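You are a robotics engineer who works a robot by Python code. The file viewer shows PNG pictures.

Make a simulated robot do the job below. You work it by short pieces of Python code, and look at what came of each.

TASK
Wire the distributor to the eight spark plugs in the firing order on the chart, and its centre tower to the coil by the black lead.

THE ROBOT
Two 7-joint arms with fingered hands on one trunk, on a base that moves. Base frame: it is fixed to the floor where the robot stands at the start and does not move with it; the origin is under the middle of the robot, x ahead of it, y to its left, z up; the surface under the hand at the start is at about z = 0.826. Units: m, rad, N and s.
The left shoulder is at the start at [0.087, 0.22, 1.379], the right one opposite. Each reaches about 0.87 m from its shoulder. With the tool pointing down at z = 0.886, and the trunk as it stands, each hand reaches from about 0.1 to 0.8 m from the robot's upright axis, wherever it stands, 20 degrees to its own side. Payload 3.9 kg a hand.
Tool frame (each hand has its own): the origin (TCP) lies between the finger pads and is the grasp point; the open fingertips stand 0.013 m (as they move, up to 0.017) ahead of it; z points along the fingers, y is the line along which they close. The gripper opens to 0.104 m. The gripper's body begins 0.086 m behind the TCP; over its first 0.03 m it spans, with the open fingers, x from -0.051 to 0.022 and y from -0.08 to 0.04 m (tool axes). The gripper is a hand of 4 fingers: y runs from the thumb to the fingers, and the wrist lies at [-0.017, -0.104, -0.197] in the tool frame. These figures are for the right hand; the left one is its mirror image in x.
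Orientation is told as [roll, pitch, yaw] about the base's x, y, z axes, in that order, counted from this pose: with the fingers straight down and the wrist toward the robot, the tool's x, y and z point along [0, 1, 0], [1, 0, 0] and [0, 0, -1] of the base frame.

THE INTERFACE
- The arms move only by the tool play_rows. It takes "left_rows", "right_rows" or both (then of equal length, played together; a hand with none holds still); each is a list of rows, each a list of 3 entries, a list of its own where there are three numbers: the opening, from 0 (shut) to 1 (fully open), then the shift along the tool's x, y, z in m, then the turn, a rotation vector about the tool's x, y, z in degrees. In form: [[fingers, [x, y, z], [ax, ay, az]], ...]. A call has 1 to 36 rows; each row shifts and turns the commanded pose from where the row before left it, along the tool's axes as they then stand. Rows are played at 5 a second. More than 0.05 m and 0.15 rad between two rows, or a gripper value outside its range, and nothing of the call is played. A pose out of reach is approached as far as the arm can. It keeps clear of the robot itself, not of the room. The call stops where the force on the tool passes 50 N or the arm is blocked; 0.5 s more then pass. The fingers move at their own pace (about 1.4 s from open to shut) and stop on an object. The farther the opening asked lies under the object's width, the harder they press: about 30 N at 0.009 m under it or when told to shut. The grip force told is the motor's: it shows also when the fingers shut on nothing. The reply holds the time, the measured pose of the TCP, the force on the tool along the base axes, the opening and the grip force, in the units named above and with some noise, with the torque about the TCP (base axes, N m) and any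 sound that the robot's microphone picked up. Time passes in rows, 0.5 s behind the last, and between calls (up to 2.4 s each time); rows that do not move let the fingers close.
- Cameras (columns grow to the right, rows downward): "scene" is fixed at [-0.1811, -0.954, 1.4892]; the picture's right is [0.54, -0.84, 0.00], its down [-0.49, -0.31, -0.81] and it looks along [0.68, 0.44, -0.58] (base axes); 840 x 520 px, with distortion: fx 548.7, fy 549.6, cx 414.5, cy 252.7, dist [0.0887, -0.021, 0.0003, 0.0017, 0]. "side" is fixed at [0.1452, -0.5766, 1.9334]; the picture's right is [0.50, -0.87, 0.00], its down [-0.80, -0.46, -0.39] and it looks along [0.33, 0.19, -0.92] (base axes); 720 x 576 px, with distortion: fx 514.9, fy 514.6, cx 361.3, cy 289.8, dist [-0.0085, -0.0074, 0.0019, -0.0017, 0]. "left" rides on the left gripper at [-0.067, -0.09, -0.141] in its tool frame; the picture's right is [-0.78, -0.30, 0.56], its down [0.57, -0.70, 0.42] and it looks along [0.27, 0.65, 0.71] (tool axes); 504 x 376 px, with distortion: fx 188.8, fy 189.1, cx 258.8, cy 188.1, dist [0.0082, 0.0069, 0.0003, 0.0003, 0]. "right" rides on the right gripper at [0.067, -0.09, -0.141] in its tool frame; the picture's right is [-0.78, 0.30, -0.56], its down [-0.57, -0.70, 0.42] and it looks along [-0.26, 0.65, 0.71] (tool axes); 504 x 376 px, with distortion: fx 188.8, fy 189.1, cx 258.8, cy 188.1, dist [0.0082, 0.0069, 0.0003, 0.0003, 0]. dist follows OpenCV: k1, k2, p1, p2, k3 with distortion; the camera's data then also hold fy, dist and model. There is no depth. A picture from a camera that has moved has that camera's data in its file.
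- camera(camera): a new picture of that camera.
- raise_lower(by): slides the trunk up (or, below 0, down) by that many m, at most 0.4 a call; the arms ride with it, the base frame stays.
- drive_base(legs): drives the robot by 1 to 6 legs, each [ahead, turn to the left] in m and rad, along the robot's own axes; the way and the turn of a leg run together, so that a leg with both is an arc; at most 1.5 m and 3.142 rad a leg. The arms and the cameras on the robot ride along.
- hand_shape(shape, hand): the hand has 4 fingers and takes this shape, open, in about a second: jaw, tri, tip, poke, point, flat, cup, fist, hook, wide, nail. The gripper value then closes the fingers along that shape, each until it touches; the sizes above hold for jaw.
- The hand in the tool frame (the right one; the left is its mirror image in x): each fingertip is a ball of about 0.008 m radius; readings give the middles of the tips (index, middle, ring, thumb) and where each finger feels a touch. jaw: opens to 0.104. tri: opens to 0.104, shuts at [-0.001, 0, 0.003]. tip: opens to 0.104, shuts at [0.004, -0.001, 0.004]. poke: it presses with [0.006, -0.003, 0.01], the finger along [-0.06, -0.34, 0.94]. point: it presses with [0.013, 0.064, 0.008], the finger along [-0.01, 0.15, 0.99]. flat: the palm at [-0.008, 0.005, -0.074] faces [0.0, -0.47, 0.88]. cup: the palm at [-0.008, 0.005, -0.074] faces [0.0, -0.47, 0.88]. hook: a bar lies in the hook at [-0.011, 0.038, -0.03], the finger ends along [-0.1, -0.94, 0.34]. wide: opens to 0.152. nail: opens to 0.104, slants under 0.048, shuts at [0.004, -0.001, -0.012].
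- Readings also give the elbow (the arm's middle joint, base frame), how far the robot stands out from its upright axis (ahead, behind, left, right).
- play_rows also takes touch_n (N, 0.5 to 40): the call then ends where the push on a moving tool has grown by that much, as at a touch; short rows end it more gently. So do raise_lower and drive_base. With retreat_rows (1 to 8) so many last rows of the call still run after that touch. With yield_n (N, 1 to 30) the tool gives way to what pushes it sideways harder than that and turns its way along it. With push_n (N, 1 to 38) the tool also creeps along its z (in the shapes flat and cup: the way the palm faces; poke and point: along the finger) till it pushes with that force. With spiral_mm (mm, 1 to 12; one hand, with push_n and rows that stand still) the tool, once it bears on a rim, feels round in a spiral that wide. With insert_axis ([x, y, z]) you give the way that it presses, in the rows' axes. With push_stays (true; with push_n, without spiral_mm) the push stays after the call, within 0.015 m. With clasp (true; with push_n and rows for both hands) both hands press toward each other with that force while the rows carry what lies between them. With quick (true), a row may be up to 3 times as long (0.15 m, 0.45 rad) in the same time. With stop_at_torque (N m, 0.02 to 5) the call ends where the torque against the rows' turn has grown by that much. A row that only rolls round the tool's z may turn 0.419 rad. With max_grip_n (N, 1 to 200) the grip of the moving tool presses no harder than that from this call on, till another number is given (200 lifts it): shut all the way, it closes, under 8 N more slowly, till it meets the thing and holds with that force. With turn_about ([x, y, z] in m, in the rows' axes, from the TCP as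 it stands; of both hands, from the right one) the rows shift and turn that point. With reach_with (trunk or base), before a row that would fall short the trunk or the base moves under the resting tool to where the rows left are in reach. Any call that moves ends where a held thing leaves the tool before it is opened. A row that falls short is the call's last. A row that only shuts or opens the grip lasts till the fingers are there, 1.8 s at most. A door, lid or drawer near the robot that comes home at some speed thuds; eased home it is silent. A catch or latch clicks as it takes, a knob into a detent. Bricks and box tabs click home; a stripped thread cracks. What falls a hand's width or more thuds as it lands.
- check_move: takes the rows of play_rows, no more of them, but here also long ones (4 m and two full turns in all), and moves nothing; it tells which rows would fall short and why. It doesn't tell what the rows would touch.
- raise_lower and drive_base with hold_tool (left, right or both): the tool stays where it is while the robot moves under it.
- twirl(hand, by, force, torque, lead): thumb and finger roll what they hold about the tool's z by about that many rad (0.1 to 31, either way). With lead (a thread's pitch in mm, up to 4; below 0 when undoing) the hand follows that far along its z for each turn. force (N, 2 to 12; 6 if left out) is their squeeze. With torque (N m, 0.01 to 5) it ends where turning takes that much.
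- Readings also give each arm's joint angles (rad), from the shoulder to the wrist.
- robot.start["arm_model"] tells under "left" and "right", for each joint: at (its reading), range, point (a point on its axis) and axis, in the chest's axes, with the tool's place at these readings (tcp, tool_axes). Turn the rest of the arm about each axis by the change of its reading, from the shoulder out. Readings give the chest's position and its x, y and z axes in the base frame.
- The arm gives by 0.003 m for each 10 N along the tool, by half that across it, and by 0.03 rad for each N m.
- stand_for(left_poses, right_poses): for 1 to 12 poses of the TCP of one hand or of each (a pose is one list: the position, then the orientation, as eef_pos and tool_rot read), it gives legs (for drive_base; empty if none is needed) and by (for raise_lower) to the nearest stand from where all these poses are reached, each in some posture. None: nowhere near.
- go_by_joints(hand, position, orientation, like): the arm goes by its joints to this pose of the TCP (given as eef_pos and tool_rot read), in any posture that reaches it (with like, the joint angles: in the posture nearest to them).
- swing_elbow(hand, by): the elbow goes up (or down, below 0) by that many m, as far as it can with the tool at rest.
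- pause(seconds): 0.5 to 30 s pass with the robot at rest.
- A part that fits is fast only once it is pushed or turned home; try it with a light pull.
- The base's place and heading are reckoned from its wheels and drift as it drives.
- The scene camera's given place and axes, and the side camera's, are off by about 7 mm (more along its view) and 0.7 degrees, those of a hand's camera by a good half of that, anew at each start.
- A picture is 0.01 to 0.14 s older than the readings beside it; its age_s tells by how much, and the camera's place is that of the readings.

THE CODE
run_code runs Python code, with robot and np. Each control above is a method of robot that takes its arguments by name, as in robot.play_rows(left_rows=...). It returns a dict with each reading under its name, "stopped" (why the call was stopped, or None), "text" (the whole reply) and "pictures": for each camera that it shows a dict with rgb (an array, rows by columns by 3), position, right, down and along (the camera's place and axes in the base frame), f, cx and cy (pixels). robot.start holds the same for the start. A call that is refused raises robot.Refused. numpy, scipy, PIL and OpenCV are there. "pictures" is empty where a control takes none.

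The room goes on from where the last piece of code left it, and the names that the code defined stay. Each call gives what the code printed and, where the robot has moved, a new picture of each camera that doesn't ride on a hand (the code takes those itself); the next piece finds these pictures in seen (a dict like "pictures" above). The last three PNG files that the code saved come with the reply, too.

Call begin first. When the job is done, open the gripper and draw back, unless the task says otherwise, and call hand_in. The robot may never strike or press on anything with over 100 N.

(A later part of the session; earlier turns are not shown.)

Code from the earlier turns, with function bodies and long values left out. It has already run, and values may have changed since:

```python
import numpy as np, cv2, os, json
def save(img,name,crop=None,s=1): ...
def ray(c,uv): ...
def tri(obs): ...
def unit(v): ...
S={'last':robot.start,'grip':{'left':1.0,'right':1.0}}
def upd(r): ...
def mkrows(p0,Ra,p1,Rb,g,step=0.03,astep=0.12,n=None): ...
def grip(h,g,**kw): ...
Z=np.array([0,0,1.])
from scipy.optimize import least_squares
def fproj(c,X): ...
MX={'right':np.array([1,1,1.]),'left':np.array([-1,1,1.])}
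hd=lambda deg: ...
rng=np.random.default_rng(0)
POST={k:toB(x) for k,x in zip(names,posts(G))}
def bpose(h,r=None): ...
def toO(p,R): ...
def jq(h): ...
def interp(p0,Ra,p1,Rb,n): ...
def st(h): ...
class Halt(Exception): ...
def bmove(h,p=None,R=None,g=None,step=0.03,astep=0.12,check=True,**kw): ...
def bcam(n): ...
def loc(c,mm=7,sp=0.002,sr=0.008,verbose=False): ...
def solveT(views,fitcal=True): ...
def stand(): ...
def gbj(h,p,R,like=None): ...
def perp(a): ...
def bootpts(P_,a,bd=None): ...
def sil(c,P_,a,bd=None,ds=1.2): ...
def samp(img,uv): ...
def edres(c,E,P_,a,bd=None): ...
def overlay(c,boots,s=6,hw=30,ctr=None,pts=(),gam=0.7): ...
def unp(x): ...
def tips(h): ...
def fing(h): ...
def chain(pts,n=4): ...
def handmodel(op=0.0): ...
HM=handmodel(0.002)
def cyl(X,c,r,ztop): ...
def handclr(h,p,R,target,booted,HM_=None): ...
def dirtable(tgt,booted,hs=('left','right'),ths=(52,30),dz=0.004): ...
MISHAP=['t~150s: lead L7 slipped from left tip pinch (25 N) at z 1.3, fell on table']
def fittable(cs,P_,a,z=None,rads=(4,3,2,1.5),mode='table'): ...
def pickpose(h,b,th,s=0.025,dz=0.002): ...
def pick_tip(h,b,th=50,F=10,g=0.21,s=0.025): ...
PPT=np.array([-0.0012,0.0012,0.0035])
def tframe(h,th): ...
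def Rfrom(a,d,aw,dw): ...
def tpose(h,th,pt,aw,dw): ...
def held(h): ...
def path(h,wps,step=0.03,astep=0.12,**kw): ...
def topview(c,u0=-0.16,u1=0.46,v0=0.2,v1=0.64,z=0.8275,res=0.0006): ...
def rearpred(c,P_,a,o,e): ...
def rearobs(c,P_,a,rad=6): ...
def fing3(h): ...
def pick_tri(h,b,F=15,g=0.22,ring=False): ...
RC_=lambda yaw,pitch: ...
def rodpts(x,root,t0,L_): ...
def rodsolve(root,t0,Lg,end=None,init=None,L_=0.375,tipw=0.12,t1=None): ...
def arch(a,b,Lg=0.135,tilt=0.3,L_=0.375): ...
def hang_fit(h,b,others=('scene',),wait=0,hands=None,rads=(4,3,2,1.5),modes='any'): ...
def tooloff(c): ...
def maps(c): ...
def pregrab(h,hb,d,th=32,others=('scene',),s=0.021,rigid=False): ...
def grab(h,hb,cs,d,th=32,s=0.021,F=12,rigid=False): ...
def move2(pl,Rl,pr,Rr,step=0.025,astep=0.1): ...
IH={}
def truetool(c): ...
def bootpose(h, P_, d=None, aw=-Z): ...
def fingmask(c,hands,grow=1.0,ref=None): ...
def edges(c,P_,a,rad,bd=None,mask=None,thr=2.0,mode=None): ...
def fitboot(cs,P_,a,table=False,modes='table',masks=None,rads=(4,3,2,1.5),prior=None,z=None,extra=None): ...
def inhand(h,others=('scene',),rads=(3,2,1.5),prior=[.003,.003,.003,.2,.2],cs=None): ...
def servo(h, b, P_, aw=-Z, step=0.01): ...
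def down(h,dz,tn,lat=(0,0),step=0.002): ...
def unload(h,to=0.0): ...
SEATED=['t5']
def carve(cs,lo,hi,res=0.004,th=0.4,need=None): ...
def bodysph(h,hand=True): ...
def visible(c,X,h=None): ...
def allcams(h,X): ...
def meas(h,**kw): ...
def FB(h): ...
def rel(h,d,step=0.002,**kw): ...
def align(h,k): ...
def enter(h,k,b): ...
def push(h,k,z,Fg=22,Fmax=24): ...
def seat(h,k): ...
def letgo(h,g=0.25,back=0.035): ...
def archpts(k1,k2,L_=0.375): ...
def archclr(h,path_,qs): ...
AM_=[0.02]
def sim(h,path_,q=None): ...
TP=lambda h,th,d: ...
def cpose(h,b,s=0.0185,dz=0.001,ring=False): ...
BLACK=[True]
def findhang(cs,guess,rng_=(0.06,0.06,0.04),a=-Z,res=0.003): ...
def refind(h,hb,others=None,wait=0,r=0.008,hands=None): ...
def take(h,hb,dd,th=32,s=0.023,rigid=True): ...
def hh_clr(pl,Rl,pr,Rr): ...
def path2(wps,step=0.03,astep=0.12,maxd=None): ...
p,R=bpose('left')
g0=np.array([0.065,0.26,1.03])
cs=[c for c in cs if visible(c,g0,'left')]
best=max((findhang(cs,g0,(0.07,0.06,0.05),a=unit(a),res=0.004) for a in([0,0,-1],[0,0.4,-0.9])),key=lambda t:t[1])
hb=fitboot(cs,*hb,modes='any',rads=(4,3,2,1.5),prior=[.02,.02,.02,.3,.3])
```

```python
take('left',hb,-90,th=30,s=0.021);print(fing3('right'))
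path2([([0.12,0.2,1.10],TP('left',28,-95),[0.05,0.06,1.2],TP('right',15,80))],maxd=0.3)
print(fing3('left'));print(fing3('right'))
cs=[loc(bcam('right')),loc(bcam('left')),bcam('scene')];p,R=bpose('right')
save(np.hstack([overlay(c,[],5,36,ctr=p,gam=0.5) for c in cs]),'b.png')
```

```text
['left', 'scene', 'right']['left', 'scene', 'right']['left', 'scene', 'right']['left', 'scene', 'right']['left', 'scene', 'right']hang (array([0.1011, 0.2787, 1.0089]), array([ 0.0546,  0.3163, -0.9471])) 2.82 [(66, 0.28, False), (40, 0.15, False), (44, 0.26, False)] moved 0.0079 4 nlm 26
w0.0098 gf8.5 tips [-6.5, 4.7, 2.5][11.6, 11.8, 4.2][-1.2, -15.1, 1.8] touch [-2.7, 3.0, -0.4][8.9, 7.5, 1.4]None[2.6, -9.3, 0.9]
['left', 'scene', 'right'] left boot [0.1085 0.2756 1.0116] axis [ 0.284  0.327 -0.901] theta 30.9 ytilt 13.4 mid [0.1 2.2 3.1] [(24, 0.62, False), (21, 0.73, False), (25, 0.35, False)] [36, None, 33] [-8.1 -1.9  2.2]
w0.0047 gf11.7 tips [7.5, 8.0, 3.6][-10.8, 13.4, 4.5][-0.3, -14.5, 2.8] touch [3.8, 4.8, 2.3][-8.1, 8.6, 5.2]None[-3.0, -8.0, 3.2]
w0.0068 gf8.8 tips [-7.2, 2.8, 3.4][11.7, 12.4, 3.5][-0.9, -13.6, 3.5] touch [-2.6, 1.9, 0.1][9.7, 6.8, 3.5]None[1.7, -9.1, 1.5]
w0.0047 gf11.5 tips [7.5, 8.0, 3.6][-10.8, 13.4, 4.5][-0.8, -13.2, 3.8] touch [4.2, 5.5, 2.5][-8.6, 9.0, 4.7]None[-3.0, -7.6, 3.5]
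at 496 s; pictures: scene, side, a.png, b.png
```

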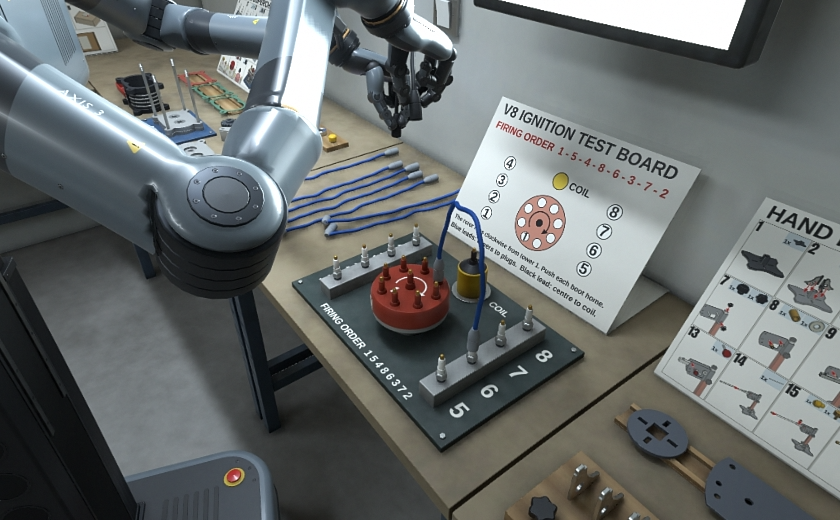

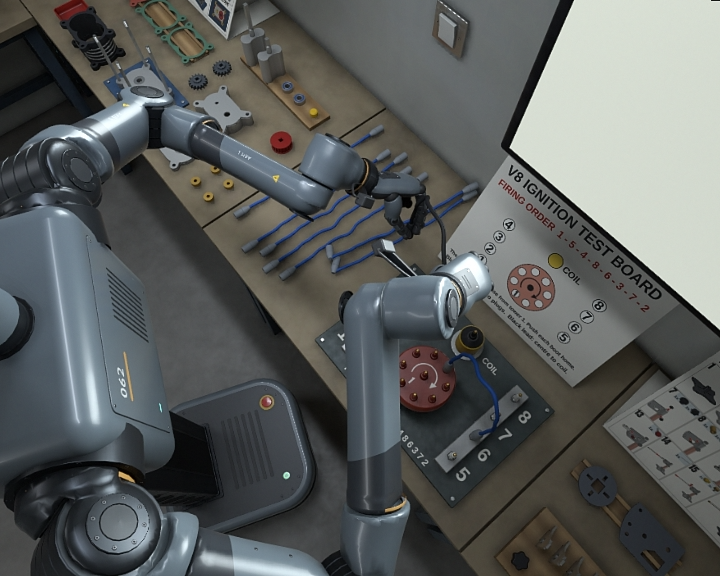

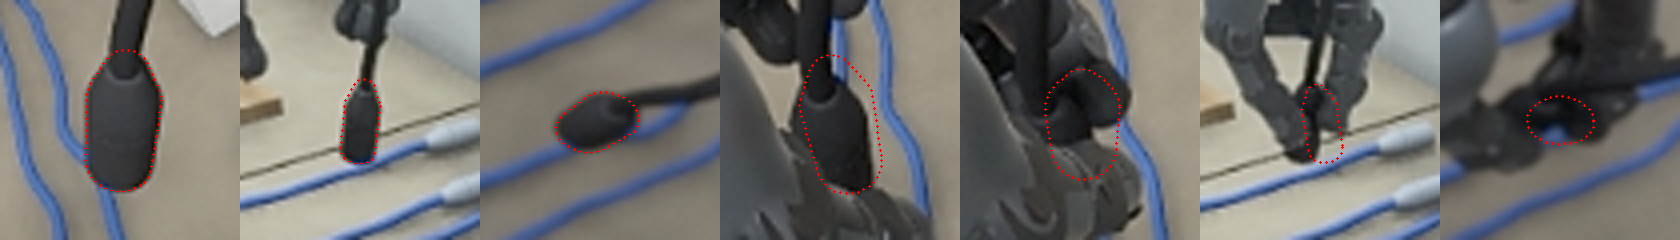

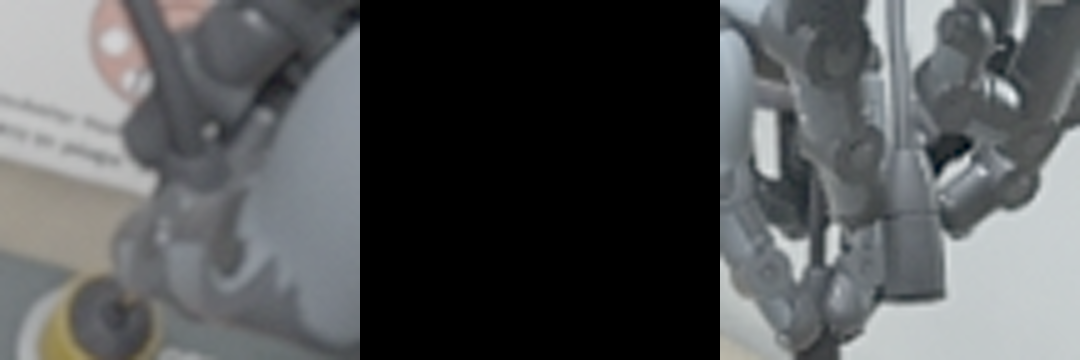

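```python
_edges=edges
def edges(c,P_,a,rad,bd=None,mask=None,thr=2.0,mode=None):
    if BLACK[0]:
        if 'g5' not in c or c['g5'][0] is not c['rgb']: c['g5']=(c['rgb'],np.minimum(c['rgb'].astype(np.float32),110)**0.5*28)
        c=dict(c,rgb=c['g5'][1])
    return _edges(c,P_,a,rad,bd,mask,thr,mode)
def croppt(c,ctr,x,y,s,hw): x0,y0=np.round(fproj(c,ctr)-hw).astype(int);return (x0+(x+.5)/s-.5,y0+(y+.5)/s-.5)
Xr,e=tri([(cs[0],croppt(cs[0],p,190,160,5,36)),(cs[2],croppt(cs[2],p,900-720,150,5,36))]);print(Xr,e)
o,d=ray(cs[2],croppt(cs[2],p,914-720,297,5,36));t=(Xr-o)@d;h2=0.042**2-np.linalg.norm(o+t*d-Xr)**2;print(h2)
pt,Rt=truetool(cs[0])
for sg in(1,-1):
    Xo=o+(t+sg*np.sqrt(max(h2,0)))*d;a=unit(Xo-Xr);print(sg,Rt.T@(Xo-0.021*a-pt),Rt.T@a)
    if sg==1: IH['right']=(Rt.T@(Xo-pt),Rt.T@a)
b,cs2=inhand('right',cs=[cs[0],cs[2]],rads=(2,1.5),prior=[.002,.002,.002,.15,.15])
im=[overlay(c,[b],5,30,gam=0.5) for c in cs2]
pl,Rl=bpose('left');im+=[overlay(c,[],5,30,ctr=pl,gam=0.5) for c in(cs[1],cs[0],cs[2])]
save(np.hstack(im),'b.png');CSK=cs
```

```text
[0.0509 0.0626 1.2091] [0.0005, 0.0005]
0.0001042699071160105
1 [-0.0047  0.0014  0.011 ] [-0.4257  0.0387  0.904 ]
-1 [-0.0118 -0.0029  0.0051] [-0.7648 -0.1666  0.6224]
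right boot [0.0494 0.0521 1.1695] axis [-0.073 -0.227 -0.971] theta 29.0 ytilt -1.8 mid [-6.3  1.7  9. ] [(19, 0.35, False), (51, 0.26, False)] [28, None] [-3. -1.  1.]
at 496 s; pictures: b.png
```

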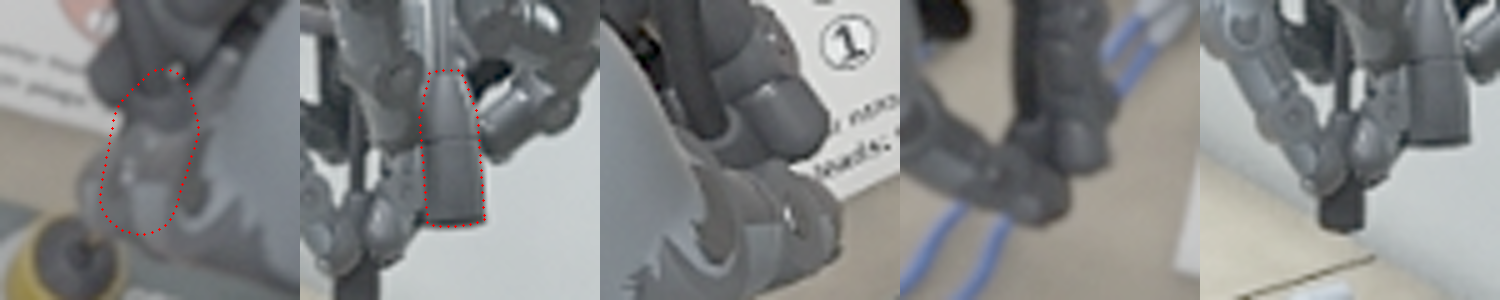

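```python
a_,_=tframe('right',34);IH['right']=(np.array([-0.0068,0.001,0.0085])+0.021*a_,a_)
r=upd(robot.raise_lower(by=-0.1));print(stand())
pr,Rr=bootpose('right',POST['c']+[0,0,0.03],hd(35));print(handclr('right',pr-[0,0,0.048],Rr,'c',SEATED))
AM_[0]=0.0
path2([([0.14,0.13,1.03],TP('left',28,-125),pr+[-0.01,0.02,0.03],Rr),([0.14,0.10,1.02],TP('left',28,-125),pr,Rr)],maxd=0.3)
print(st('left'),fing3('left'));print(st('right'),fing3('right'))
b,cs=meas('right',rads=(3,2,1.5))
save(np.hstack([overlay(c,[b],5,30,gam=0.5,pts=[POST['c']]) for c in cs]+[overlay(c,[],5,30,gam=0.5,ctr=b[0]-0.02*b[1]) for c in cs[1:]]),'b.png')
```

```text
(np.float64(-0.47292326568932), np.float64(0.2648158395393759), np.float64(-20.508958877727565), np.float64(1.2737802516651122))
(np.float64(0.011210031962448876), 't5')
left p[0.1401 0.1013 1.0194] F[ 0.1  0.3 -0.1] w0.007 gf8.6 q[ 0.7  0.8 -0.8  1.8  1.  -0.9  0.8] elb[-0.08  0.54  1.15] clr0.112 stop=None w0.007 gf8.6 tips [-7.4, 2.9, 2.9][11.7, 12.4, 3.5][0.1, -13.9, 2.3] touch [-3.6, 1.8, -0.5][10.3, 7.3, 1.7]None[3.0, -9.3, 0.8]
right p[0.0001 0.0004 1.0049] F[ 0.2  0.2 -0.4] w0.0046 gf11.9 q[ 0.3  0.7 -0.8  2.2 -0.  -1.4  1.9] elb[-0.44 -0.16  1.06] clr0.147 stop=None w0.0046 gf11.9 tips [7.5, 8.0, 3.6][-10.8, 13.4, 4.5][-0.8, -13.2, 3.8] touch [3.8, 5.3, 1.8][-9.2, 9.4, 5.1]None[-2.9, -8.1, 3.7]
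['right', 'left', 'side'] right boot [-0.003  -0.0012  0.9711] axis [-0.08   0.019 -0.997] theta 36.8 ytilt -3.7 mid [-9.8  0.6  9.4] [(16, 0.25, False), (50, 0.51, False), (12, 0.34, False)] [37, 34, None] [-2.  -1.1  0.8]
at 501 s; pictures: scene, side, b.png
```

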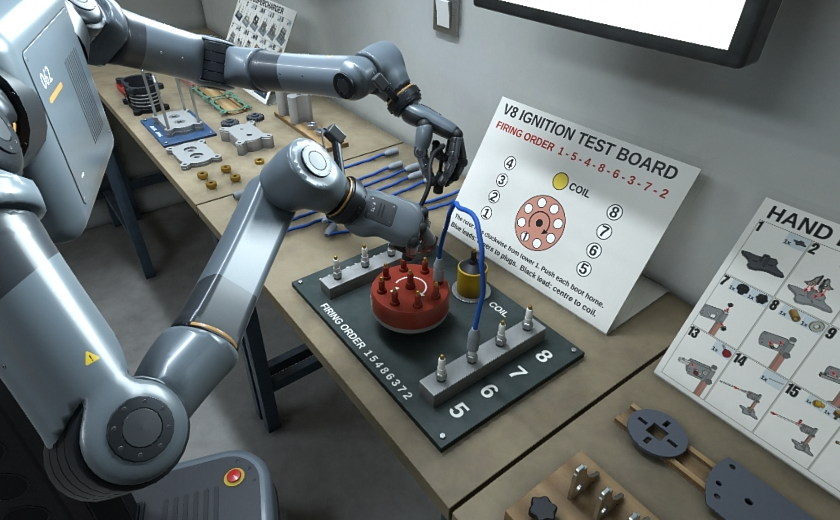

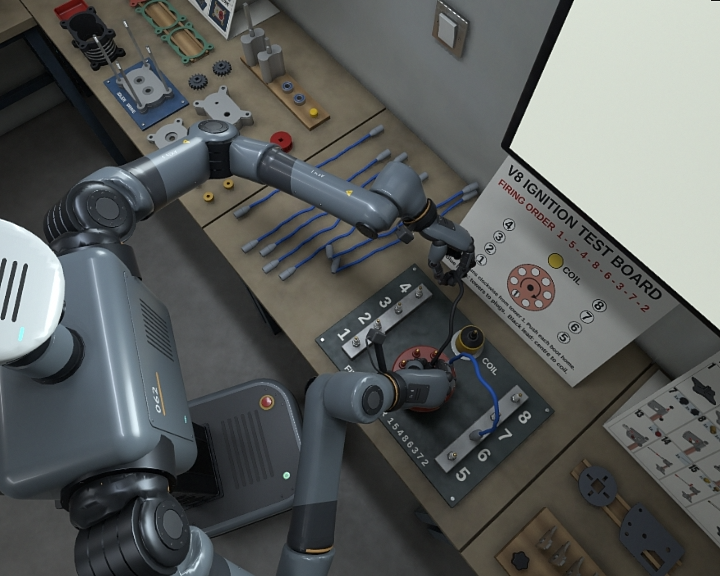

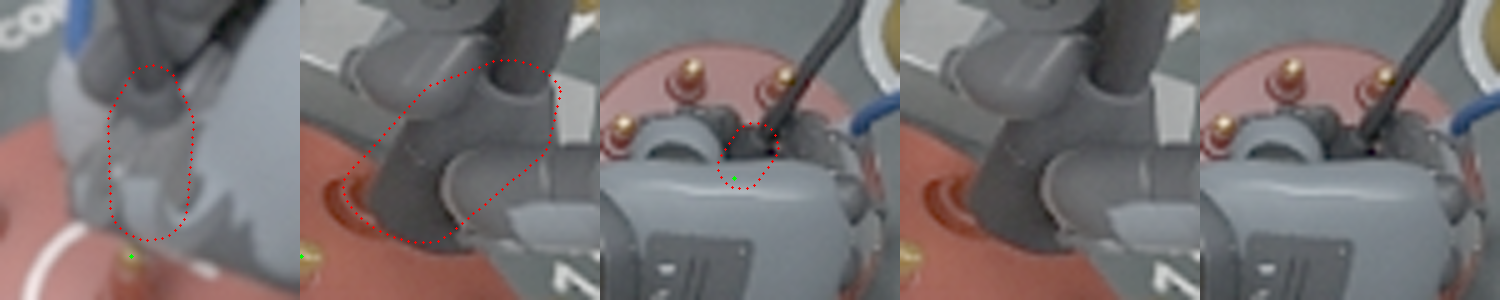

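```python
def crop(c,ctr,hw=26,s=12,lo=15,hi=90):
    x0,y0=np.round(fproj(c,np.array(ctr))-hw).astype(int);im=cv2.resize(c['rgb'][y0:y0+2*hw,x0:x0+2*hw],None,fx=s,fy=s,interpolation=cv2.INTER_CUBIC)
    return (np.clip((im.astype(float)-lo)/(hi-lo),0,1)*255).astype(np.uint8)
ctr=b[0]-0.02*b[1];CSK=cs;print(fproj(cs[1],ctr))
save(np.hstack([crop(cs[0],ctr),crop(cs[1],ctr)]),'b.png')
```

```text
[445.7897 230.581 ]
at 501 s; pictures: b.png
```

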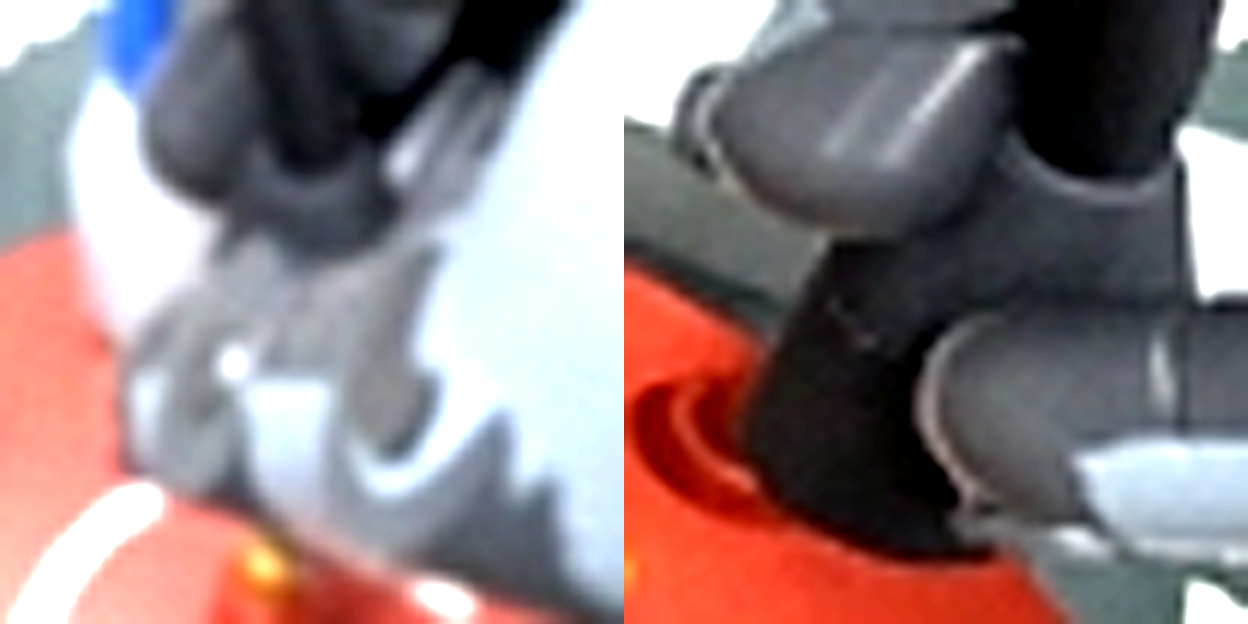

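```python
def manfit(h,items,b):
    # items: (cam, silhouette points, rear-face centre or None)
    e1,e2=perp(b[1]);M=b[0]-0.021*b[1]
    def mk(x): a=unit(b[1]+x[3]*e1+x[4]*e2);return M+x[:3]+0.021*a,a
    def f(x):
        P_,a=mk(x);r=[]
        for c,pts,rc in items:
            H=cv2.convexHull(fproj(c,bootpts(P_,a)).astype(np.float32)*16)
            r+=[cv2.pointPolygonTest(H,(float(q[0]*16),float(q[1]*16)),True)/16/0.5 for q in pts]
            if rc is not None: r+=list((fproj(c,P_-0.042*a)-rc)/0.7)
        return np.r_[r,x[:3]/0.01,x[3:]/0.3]
    s=least_squares(lambda y:f((y-1)*[.01,.01,.01,.3,.3]),np.ones(5),diff_step=1e-3,loss='soft_l1');x=(s.x-1)*[.01,.01,.01,.3,.3];b=mk(x);print('res',f(x)[:-5].round(1))
    p,R=truetool(items[0][0]);IH[h]=(R.T@(b[0]-p),R.T@b[1]);a=IH[h][1]*MX[h]
    print(f"{h} boot {b[0].round(4)} axis {b[1].round(3)} theta {np.degrees(np.arctan2(-a[0],a[2])):.1f} ytilt {np.degrees(np.arcsin(a[1])):.1f} mid {((IH[h][0]-0.021*IH[h][1])*MX[h]*1000).round(1)}");return b
cp=lambda c,x,y:np.array(croppt(c,ctr,x%624,y,12,26))
b=manfit('right',[(cs[0],[cp(cs[0],385,200),cp(cs[0],250,505)],cp(cs[0],305,150)),(cs[1],[cp(cs[1],*q) for q in[(828,248),(790,320),(752,400),(745,440),(765,490),(830,535),(900,558),(990,555),(1180,170),(1190,240),(1197,295)]],cp(cs[1],1095,135))],b)
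im=[overlay(c,[b],5,30,gam=0.5,pts=[POST['c']]) for c in cs[:2]]
servo('right',b,POST['c']+[0,0,0.010])
cs=[loc(bcam('right')),loc(bcam('left'))];b,cs=inhand('right',cs=cs,rads=(1.5,1.5),prior=[.001,.001,.001,.06,.06])
im+=[overlay(c,[b],5,30,gam=0.5,pts=[POST['c']]) for c in cs];print(fing3('right'))
save(np.hstack(im),'b.png')
```

```text
res [ 1.  -1.2 -2.7 -2.3 -0.2 -3.4 -6.3 -6.  -4.2 -1.4  0.2  3.  -6.4 -4.  -4.6 -7.3 -0.2]
right boot [-0.0071 -0.0008  0.9721] axis [-0.205  0.017 -0.979] theta 42.8 ytilt -7.8 mid [-10.3  -0.6   8.4]
right boot [-0.0003 -0.0017  0.9487] axis [ 0.008 -0.02  -1.   ] theta 42.9 ytilt -6.5 mid [-10.8   0.3   9.5] [(16, 0.61, False), (43, 0.18, False)] [31, 33] [-3.2 -1.2  0.9]
w0.0046 gf12.0 tips [7.5, 8.0, 3.6][-10.8, 13.4, 4.5][-0.8, -13.2, 3.8] touch [3.9, 6.4, 1.6][-9.0, 8.9, 5.2]None[-2.1, -7.8, 2.7]
at 501 s; pictures: scene, side, b.png
```

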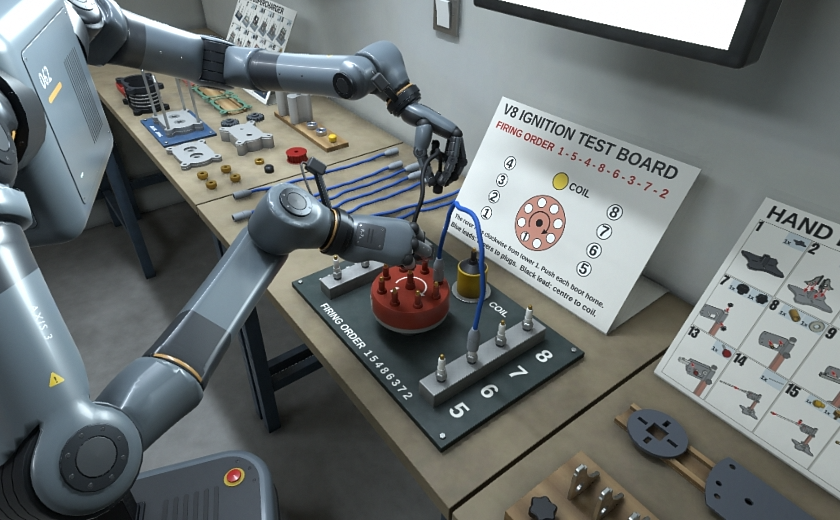

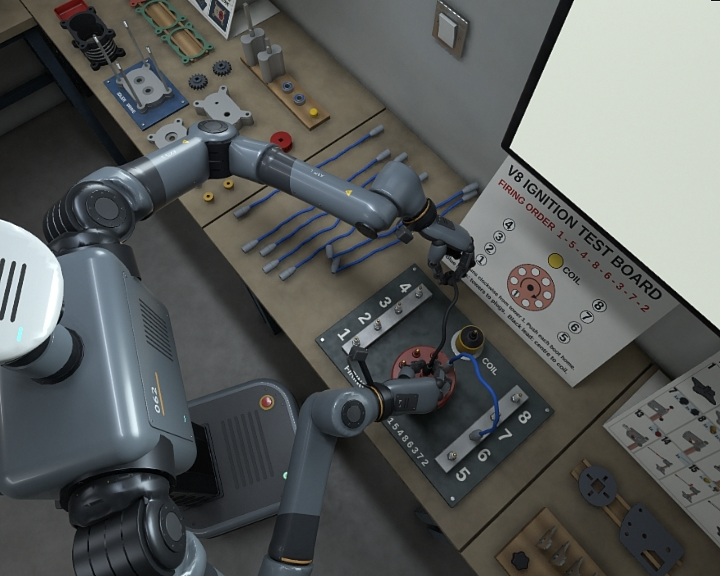

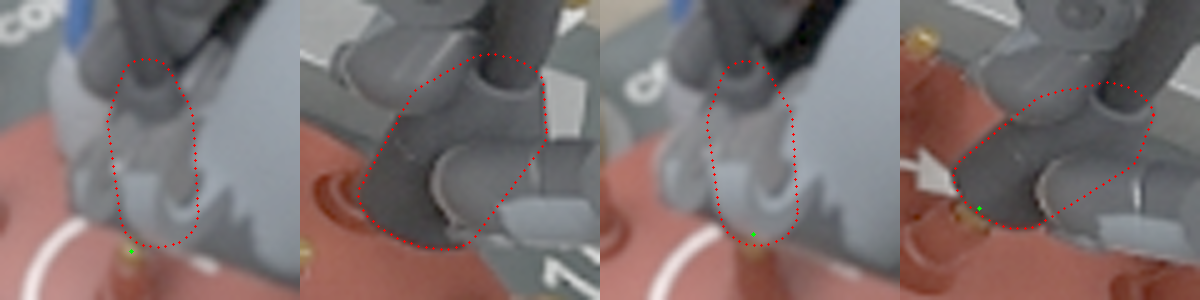

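```python
p,R=bpose('right');print(handclr('right',p-[0,0,b[0][2]-POST['c'][2]+0.018],R,'c',SEATED,handmodel(-0.002)))
def meas(h,**kw):
    p,R=bpose(h);cs=allcams(h,p+R@(IH[h][0]-0.012*IH[h][1]))
    if BLACK[0]: cs=[c for c in cs if c['name']!='side'];kw=dict(dict(rads=(2,1.5),prior=[.0015,.0015,.0015,.08,.08]),**kw)
    print([c['name'] for c in cs],end=' ');return inhand(h,cs=cs,**kw)
S['im']=[]
z=enter('right','c',b)
b,cs=meas('right');S['im']=[overlay(c,[b],4,30,gam=0.5,pts=[POST['c']]) for c in cs];print(fing3('right'))
if z<-0.005: ok=push('right','c',z);print(ok,fing3('right'))
save(np.hstack(S['im']),'b.png');print(fing3('left'))
```

```text
(np.float64(0.014339897471648298), 't7')
entered to -0.0049 [ 0.1 -0.1  1.2] []
['right', 'left'] right boot [0.0008 0.001  0.9371] axis [ 0.004 -0.041 -0.999] theta 43.9 ytilt -5.5 mid [-10.5  -0.1   7.8] [(15, 0.47, False), (38, 0.11, False)] [30, 32] [-2.2  0.   0.4]
w0.0046 gf11.7 tips [7.5, 8.0, 3.6][-10.8, 14.2, 4.8][-0.8, -13.2, 3.8] touch [4.0, 5.6, 2.6][-10.2, 9.0, 4.8]None[-2.2, -7.8, 3.0]
w0.0079 gf8.6 tips [-7.4, 2.9, 2.9][11.7, 12.4, 3.5][0.1, -13.9, 2.3] touch [-3.4, 1.0, 0.9][9.9, 7.2, 2.8]None[2.9, -9.4, 1.7]
at 504 s; pictures: scene, side, b.png
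```

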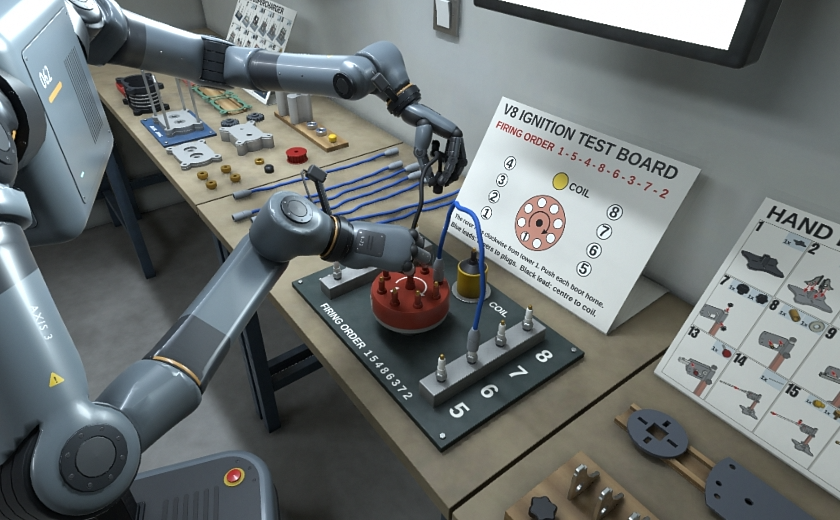

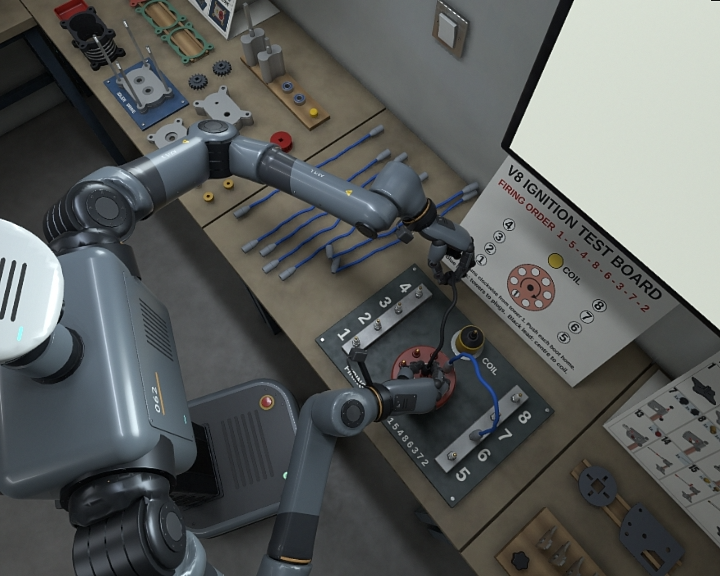

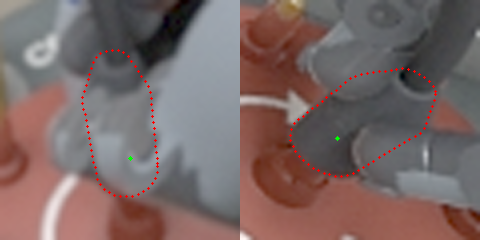

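```python
r,hh=rel('right',[0,0,-0.008],0.001,touch_n=8);print(FB('right').round(1),r['stopped'] is not None,fing3('right'))
b,cs=meas('right');S['im']=[overlay(c,[b],4,30,gam=0.5,pts=[POST['c']]) for c in cs];z=b[0][2]-POST['c'][2]
if z<-0.0075: ok=push('right','c',z);print(ok,fing3('right'))
save(np.hstack(S['im']),'b.png');print(fing3('left'))
```

```text
[-0.5 -1.2  3.5] False w0.0047 gf11.9 tips [6.7, 5.8, 3.6][-11.0, 13.7, 4.0][-0.8, -13.2, 3.8] touch [4.8, 5.3, 0.6][-9.8, 9.4, 4.8]None[-1.6, -7.0, 1.0]
['right', 'left'] right boot [ 0.0003 -0.0001  0.9332] axis [-0.083 -0.086 -0.993] theta 49.5 ytilt -6.4 mid [-9.7 -0.2  6.5] [(17, 0.43, False), (32, 0.25, False)] [29, 33] [-4.7 -0.2  0.2]
 push z -0.0122 [-2.3 -1.5 11.5] []
 push z -0.0131 [-0.5 -0.9 13.3] []
 push z -0.0183 [-1.1 -3.2 13.1] ['heard: snap']
 unload [ 0.1 -0.6  0. ]
['right', 'left'] right boot [-0.0002 -0.0008  0.9221] axis [-0.022 -0.088 -0.996] theta 46.8 ytilt -4.0 mid [-9.3  0.6  6.3] [(17, 0.53, False), (29, 0.19, False)] [29, 34] [-5.4 -0.8 -0.3]
 pull [-1.3  0.1 -2.8]['right', 'left'] right boot [0.0007 0.0003 0.9238] axis [ 0.03  -0.018 -0.999] theta 42.0 ytilt -5.6 mid [-9.5  0.2  6.9] [(15, 0.65, False), (31, 0.18, False)] [29, 34] [-4.3 -0.5 -0.3]
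 unload [ 0.4 -0.1  0.6]
snap True depth -0.0176
True w0.004 gf21.6 tips [7.4, 3.9, 2.4][-11.0, 13.7, 4.0][0.2, -12.0, 3.2] touch [5.0, 4.5, -2.2][-9.7, 9.5, 5.1]None[-2.1, -7.4, 2.0]
w0.0066 gf9.1 tips [-6.9, 2.4, 3.4][11.8, 11.9, 4.3][0.4, -15.6, 3.6] touch [-2.7, 0.8, 0.0][10.5, 6.0, 3.0]None[2.3, -9.5, 1.8]
at 514 s; pictures: scene, side, b.png
```

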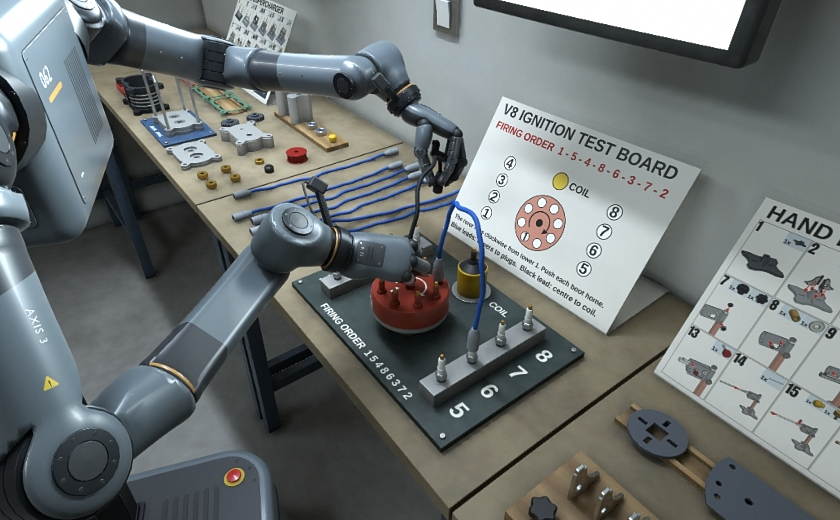

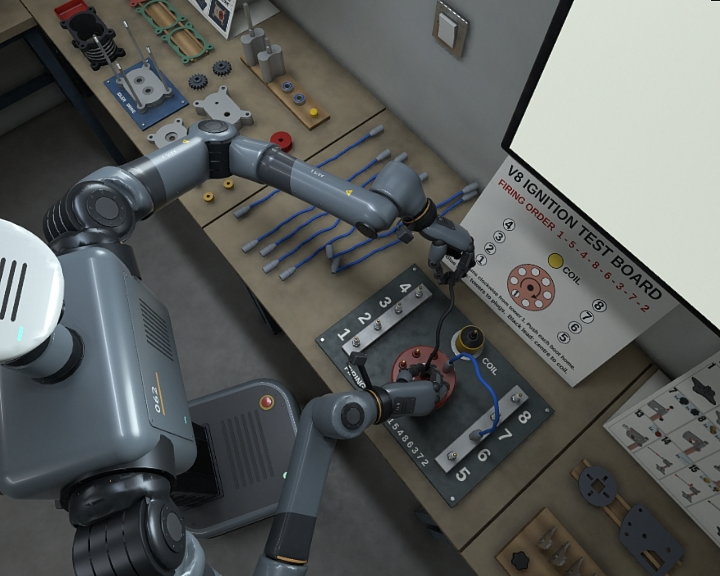

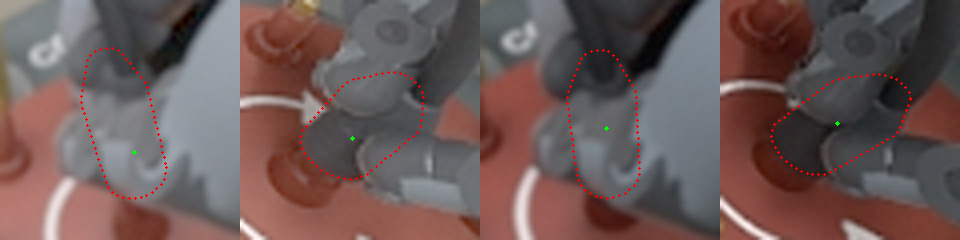

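```python
SEATED.append('c');letgo('right',0.26,0.045);p,R=bpose('right')
AM_[0]=-0.01
path('right',[(p+[-0.04,-0.02,0.04],R),([-0.04,0.0,1.04],TP('right',45,40))]);print(st('right'))
a_,_=tframe('left',30);IH['left']=(np.array([0.007,-0.001,0.009])+0.021*a_,a_)
pl,Rl=bootpose('left',POST['coil']+[0,0.0,0.035],hd(-145));path('left',[(pl,Rl)],0.02);print(st('left'),fing3('left'))
cs=[loc(bcam('left')),loc(bcam('right')),bcam('scene')];ctr=pl+Rl@IH['left'][0]+0.02*Z
save(np.hstack([crop(c,ctr,26,10) for c in cs]),'b.png')
```

```text
STOPPED stopped in row 4 (left hand): the held thing left the tool; the commanded pose is now the measured one
Traceback (most recent call last):
  File "code81", line 4, in <module>
    path('right',[(p+[-0.04,-0.02,0.04],R),([-0.04,0.0,1.04],TP('right',45,40))]);print(st('right'))
    ~~~~^^^^^^^^^^^^^^^^^^^^^^^^^^^^^^^^^^^^^^^^^^^^^^^^^^^^^^^^^^^^^^^^^^^^^^^^^
  File "code39", line 16, in path
    if r['stopped']: raise Halt(r['stopped'])
                     ^^^^^^^^^^^^^^^^^^^^^^^^
Halt: stopped in row 4 (left hand): the held thing left the tool; the commanded pose is now the measured one
at 518 s; pictures: scene, side
```

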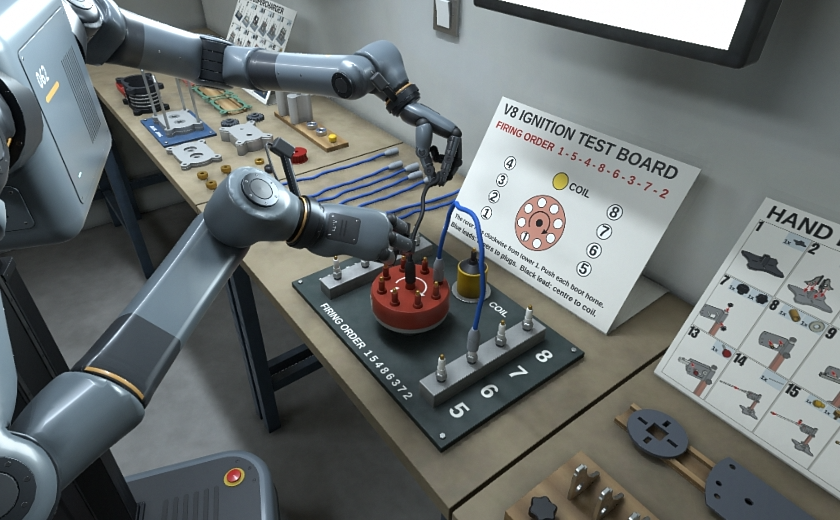

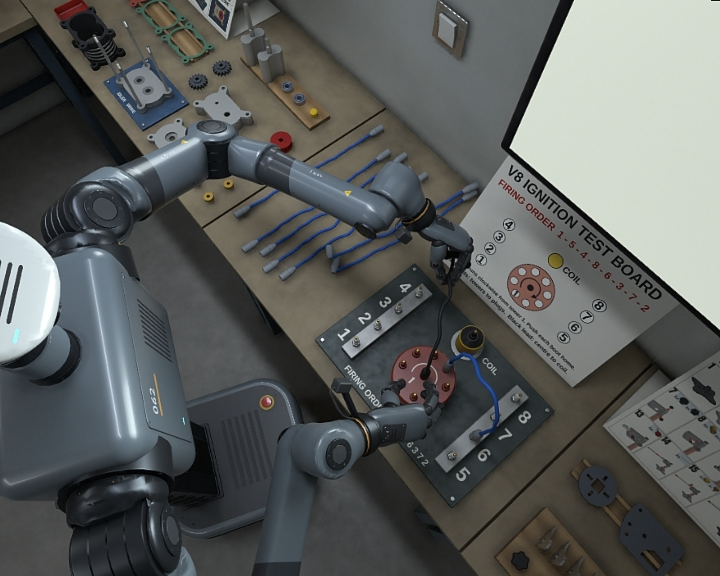

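```python
MISHAP.append('t~518s: black lead coil boot slipped out of left fingertips; stayed resting in the hand')
print(fing3('left'));pl,Rl=bpose('left')
cs=[loc(bcam('left')),loc(bcam('right')),bcam('scene')]
save(np.hstack([crop(c,pl+[0,0,0.02],50,5,10,140) for c in cs]),'b.png')
```

```text
w0.0 gf0.2 tips [-6.9, 1.9, 3.9][11.0, 3.1, 4.0][0.0, -10.3, 2.4] touch NoneNoneNoneNone
at 520 s; pictures: b.png
```

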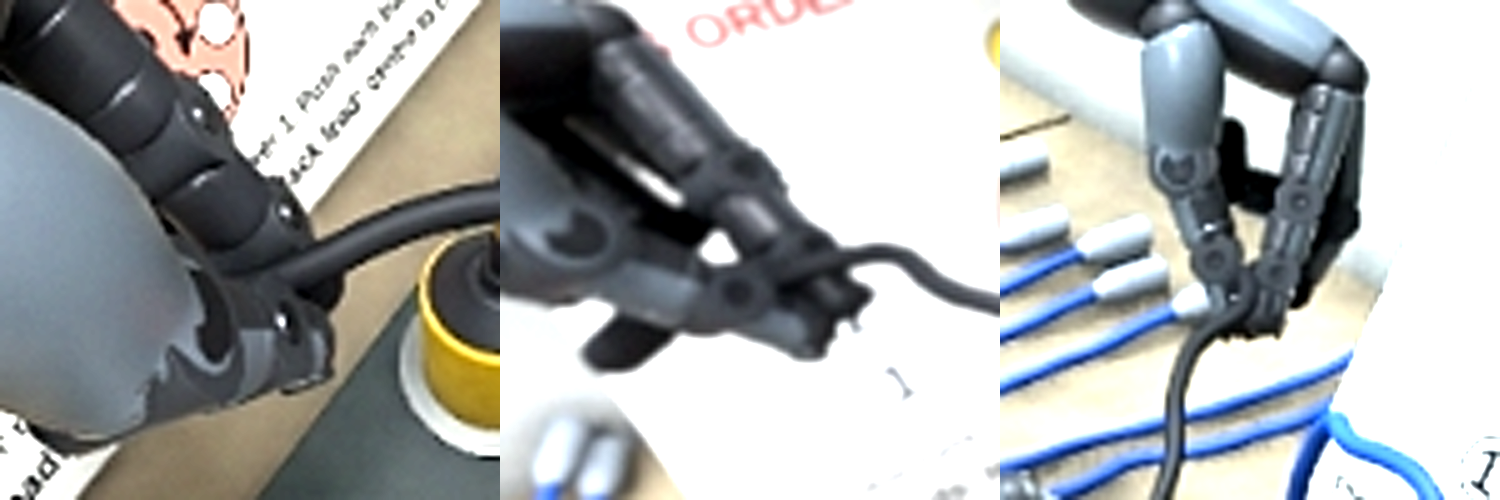

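```python
cs=[loc(bcam('left')),loc(bcam('right')),bcam('scene'),bcam('side')]
def linemap(c,ref):
    g=c['rgb'].max(2);k=int(2*round(0.007*c['f']/np.linalg.norm(ref-c['position']))+3)
    bh=cv2.morphologyEx(g,cv2.MORPH_BLACKHAT,cv2.getStructuringElement(cv2.MORPH_ELLIPSE,(k,k))).astype(np.float32)
    return cv2.GaussianBlur(np.clip(bh/25,0,1)*np.clip((100-g.astype(np.float32))/20,0,1),(0,0),0.8)
ref=np.array([0.05,0.04,1.04]);M=[linemap(c,ref) for c in cs]
g=np.stack(np.meshgrid(np.arange(-0.02,0.13,0.002),np.arange(-0.03,0.11,0.002),np.arange(0.97,1.12,0.002),indexing='ij'),-1).reshape(-1,3);sc_=np.zeros(len(g))
for c,m in zip(cs,M):
    uv=np.round(fproj(c,g)).astype(int);H,Wd=m.shape;ok=(uv[:,0]>=0)&(uv[:,0]<Wd)&(uv[:,1]>=0)&(uv[:,1]<H);sc_+=np.where(ok,m[np.clip(uv[:,1],0,H-1),np.clip(uv[:,0],0,Wd-1)],0)
rr=np.linalg.norm(g-[0,0,0.965],axis=1);CP=[]
for r_ in np.arange(0.02,0.17,0.015):
    m=np.where(abs(rr-r_)<0.0015)[0];i=m[sc_[m].argmax()];CP.append(g[i]);print(round(r_,3),g[i].round(3),sc_[i].round(2))
save(np.hstack([overlay(c,[],2,100,ctr=ref,pts=CP) for c in cs]),'b.png')
```

```text
0.02 [0.008 0.002 0.982] 3.62
0.035 [0.012 0.008 0.996] 3.99
0.05 [0.02  0.012 1.008] 3.97
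0.065 [0.034 0.018 1.016] 3.97
0.08 [0.046 0.026 1.024] 3.68
0.095 [0.052 0.036 1.034] 3.46
0.11 [0.038 0.102 0.978] 3.41
0.125 [0.08  0.06  1.038] 3.02
0.14 [0.1   0.066 1.038] 3.55
0.155 [0.114 0.072 1.04 ] 3.72
0.17 [0.128 0.102 1.014] 3.84
at 520 s; pictures: b.png
```

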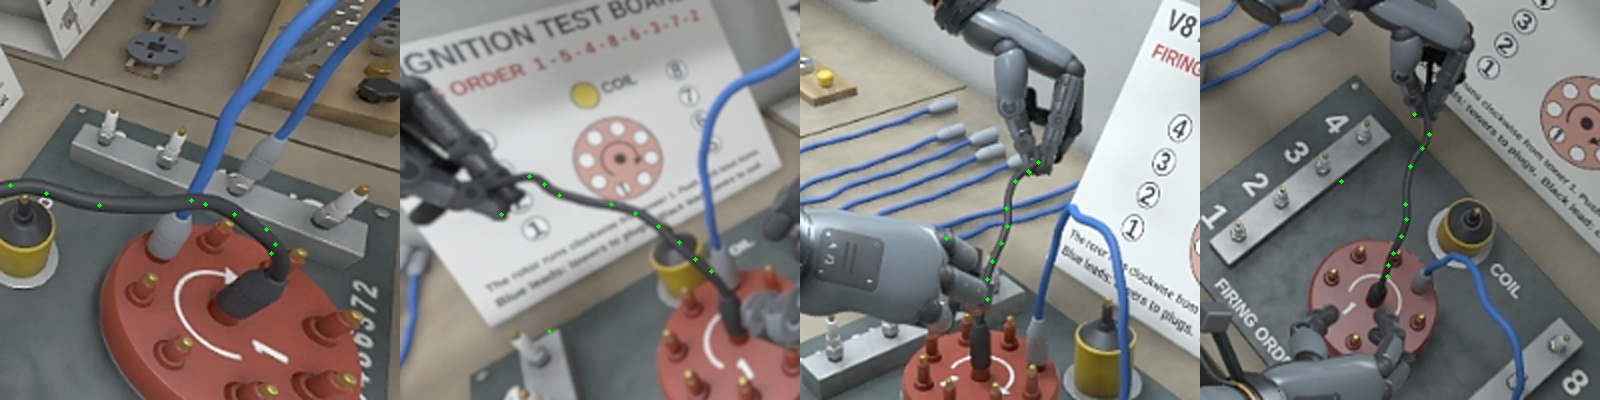

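```python
def trace(cs,root,lo,hi,rmax=0.17,M=None):
    ref=(np.array(lo)+hi)/2;M=M or [linemap(c,ref) for c in cs];CP=[np.array(root,float)];t=Z.copy()
    dirs=rng.normal(size=(1500,3));dirs/=np.linalg.norm(dirs,axis=1)[:,None]
    for k in range(int(rmax/0.015)):
        D=dirs[dirs@t>0.7];sc_=np.zeros(len(D))
        for c,m in zip(cs,M):
            for f_ in(0.008,0.015,0.022):
                uv=fproj(c,CP[-1]+f_*D).astype(np.float32);sc_+=cv2.remap(m,uv[None,:,0],uv[None,:,1],cv2.INTER_LINEAR)[0]/3
        t=D[(sc_+0.3*D@t).argmax()];CP.append(CP[-1]+0.015*t)
    return np.array(CP)
path('left',[([0.10,0.135,1.05],TP('left',15,-118)),([0.045,0.155,1.075],TP('left',10,-105))],0.015);print(st('left'))
cs=[loc(bcam('left')),loc(bcam('right')),bcam('scene'),bcam('side')]
CP=trace(cs,[0,0,0.966],[0,0,0.97],[0.05,0.1,1.1]);print(CP.round(3))
save(np.hstack([overlay(c,[],2,100,ctr=[0.02,0.09,1.04],pts=CP) for c in cs]),'b.png')
```

```text
left p[0.0461 0.1521 1.0742] F[-0.3 -0.3 -1.5] w0.0 gf12.3 q[ 0.7  0.9 -0.8  2.3  0.6 -1.5  1.4] elb[-0.08  0.56  1.16] clr0.210 stop=None
[[ 0.     0.     0.966]
 [-0.002  0.005  0.98 ]
 [ 0.     0.012  0.993]
 [ 0.003  0.022  1.004]
 [-0.003  0.026  1.017]
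 [-0.011  0.03   1.03 ]
 [-0.015  0.025  1.043]
 [-0.015  0.012  1.051]
 [-0.019  0.003  1.062]
 [-0.027 -0.008  1.067]
 [-0.035 -0.019  1.074]
 [-0.04  -0.027  1.086]]
at 522 s; pictures: scene, side, b.png
```

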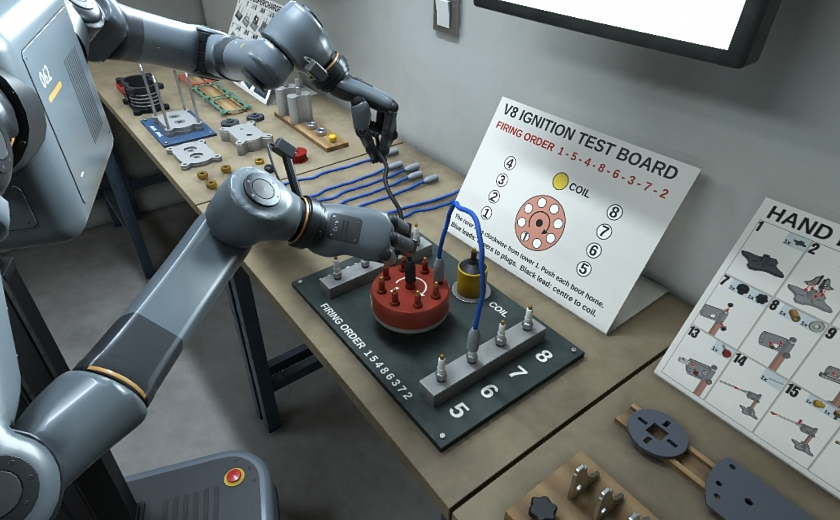

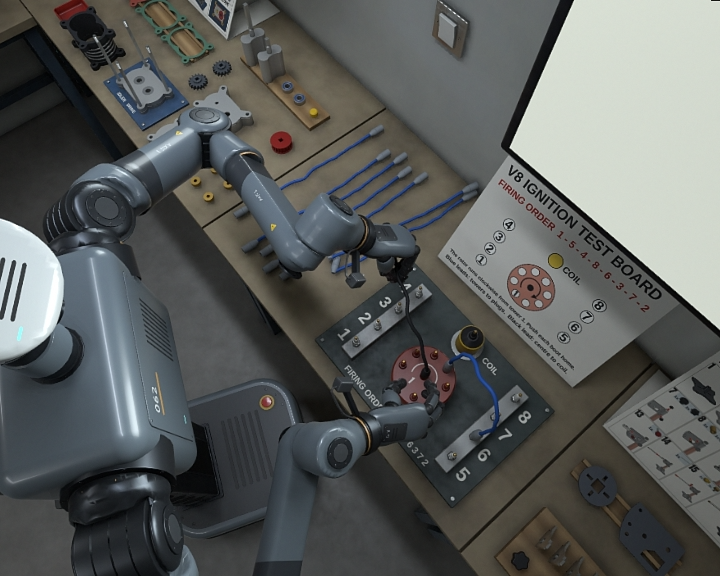

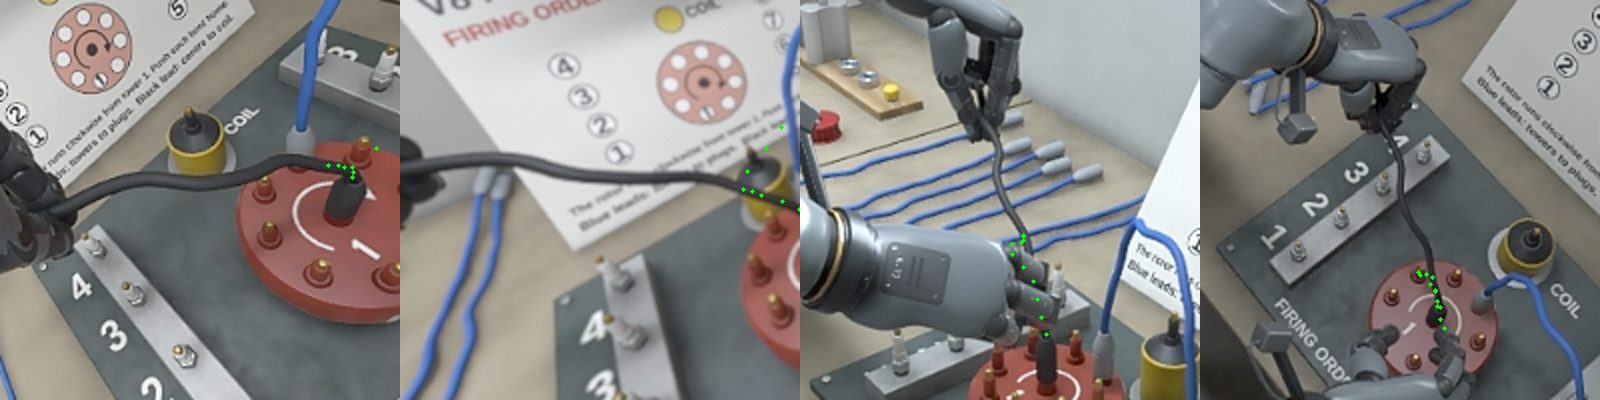

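```python
ref=np.array([0.02,0.06,1.04]);M=[linemap(c,ref) for c in cs];CP=[]
for v in np.arange(0.03,0.125,0.015):
    g=np.stack(np.meshgrid(np.arange(-0.02,0.07,0.001),[v],np.arange(0.99,1.11,0.001),indexing='ij'),-1).reshape(-1,3);sc_=np.zeros(len(g))
    for c,m in zip(cs,M):
        uv=fproj(c,g).astype(np.float32);sc_+=cv2.remap(m,uv[None,:,0],uv[None,:,1],cv2.INTER_LINEAR)[0]
    k=sc_>sc_.max()-0.15;CP.append(np.median(g[k],0));print(CP[-1].round(3),sc_.max().round(2))
CP=np.array(CP);q=CP[2];tg=unit(CP[4]-CP[0]);print(tg)
R=TP('right',28,np.degrees(np.arctan2(tg[1],tg[0])));p=q+0.012*R[:,2]
print('hands',hh_clr(*bpose('left'),p,R),hh_clr(*bpose('left'),p-0.05*R[:,2],R),archclr('right',[(p,R),(p-0.05*R[:,2],R)],[jq('right')]*2),handclr('right',p,R,None,SEATED),bpose('right')[0])
```

```text
[-0.009  0.03   1.025] 3.99
[0.012 0.045 1.029] 3.96
[0.011 0.06  1.042] 3.95
[0.012 0.075 1.054] 3.63
[0.015 0.09  1.065] 3.38
[0.032 0.105 1.069] 3.88
[0.039 0.12  1.074] 3.91
[0.3158 0.7895 0.5263]
hands 0.026003085474335656 0.03726233785496742 (np.float64(0.025551931003489015), np.float64(0.22657844158374507)) (np.float64(0.03719083096692566), 'c') [-0.0551 -0.0154  1.0323]
at 522 s; pictures: none, as the robot has not moved
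```

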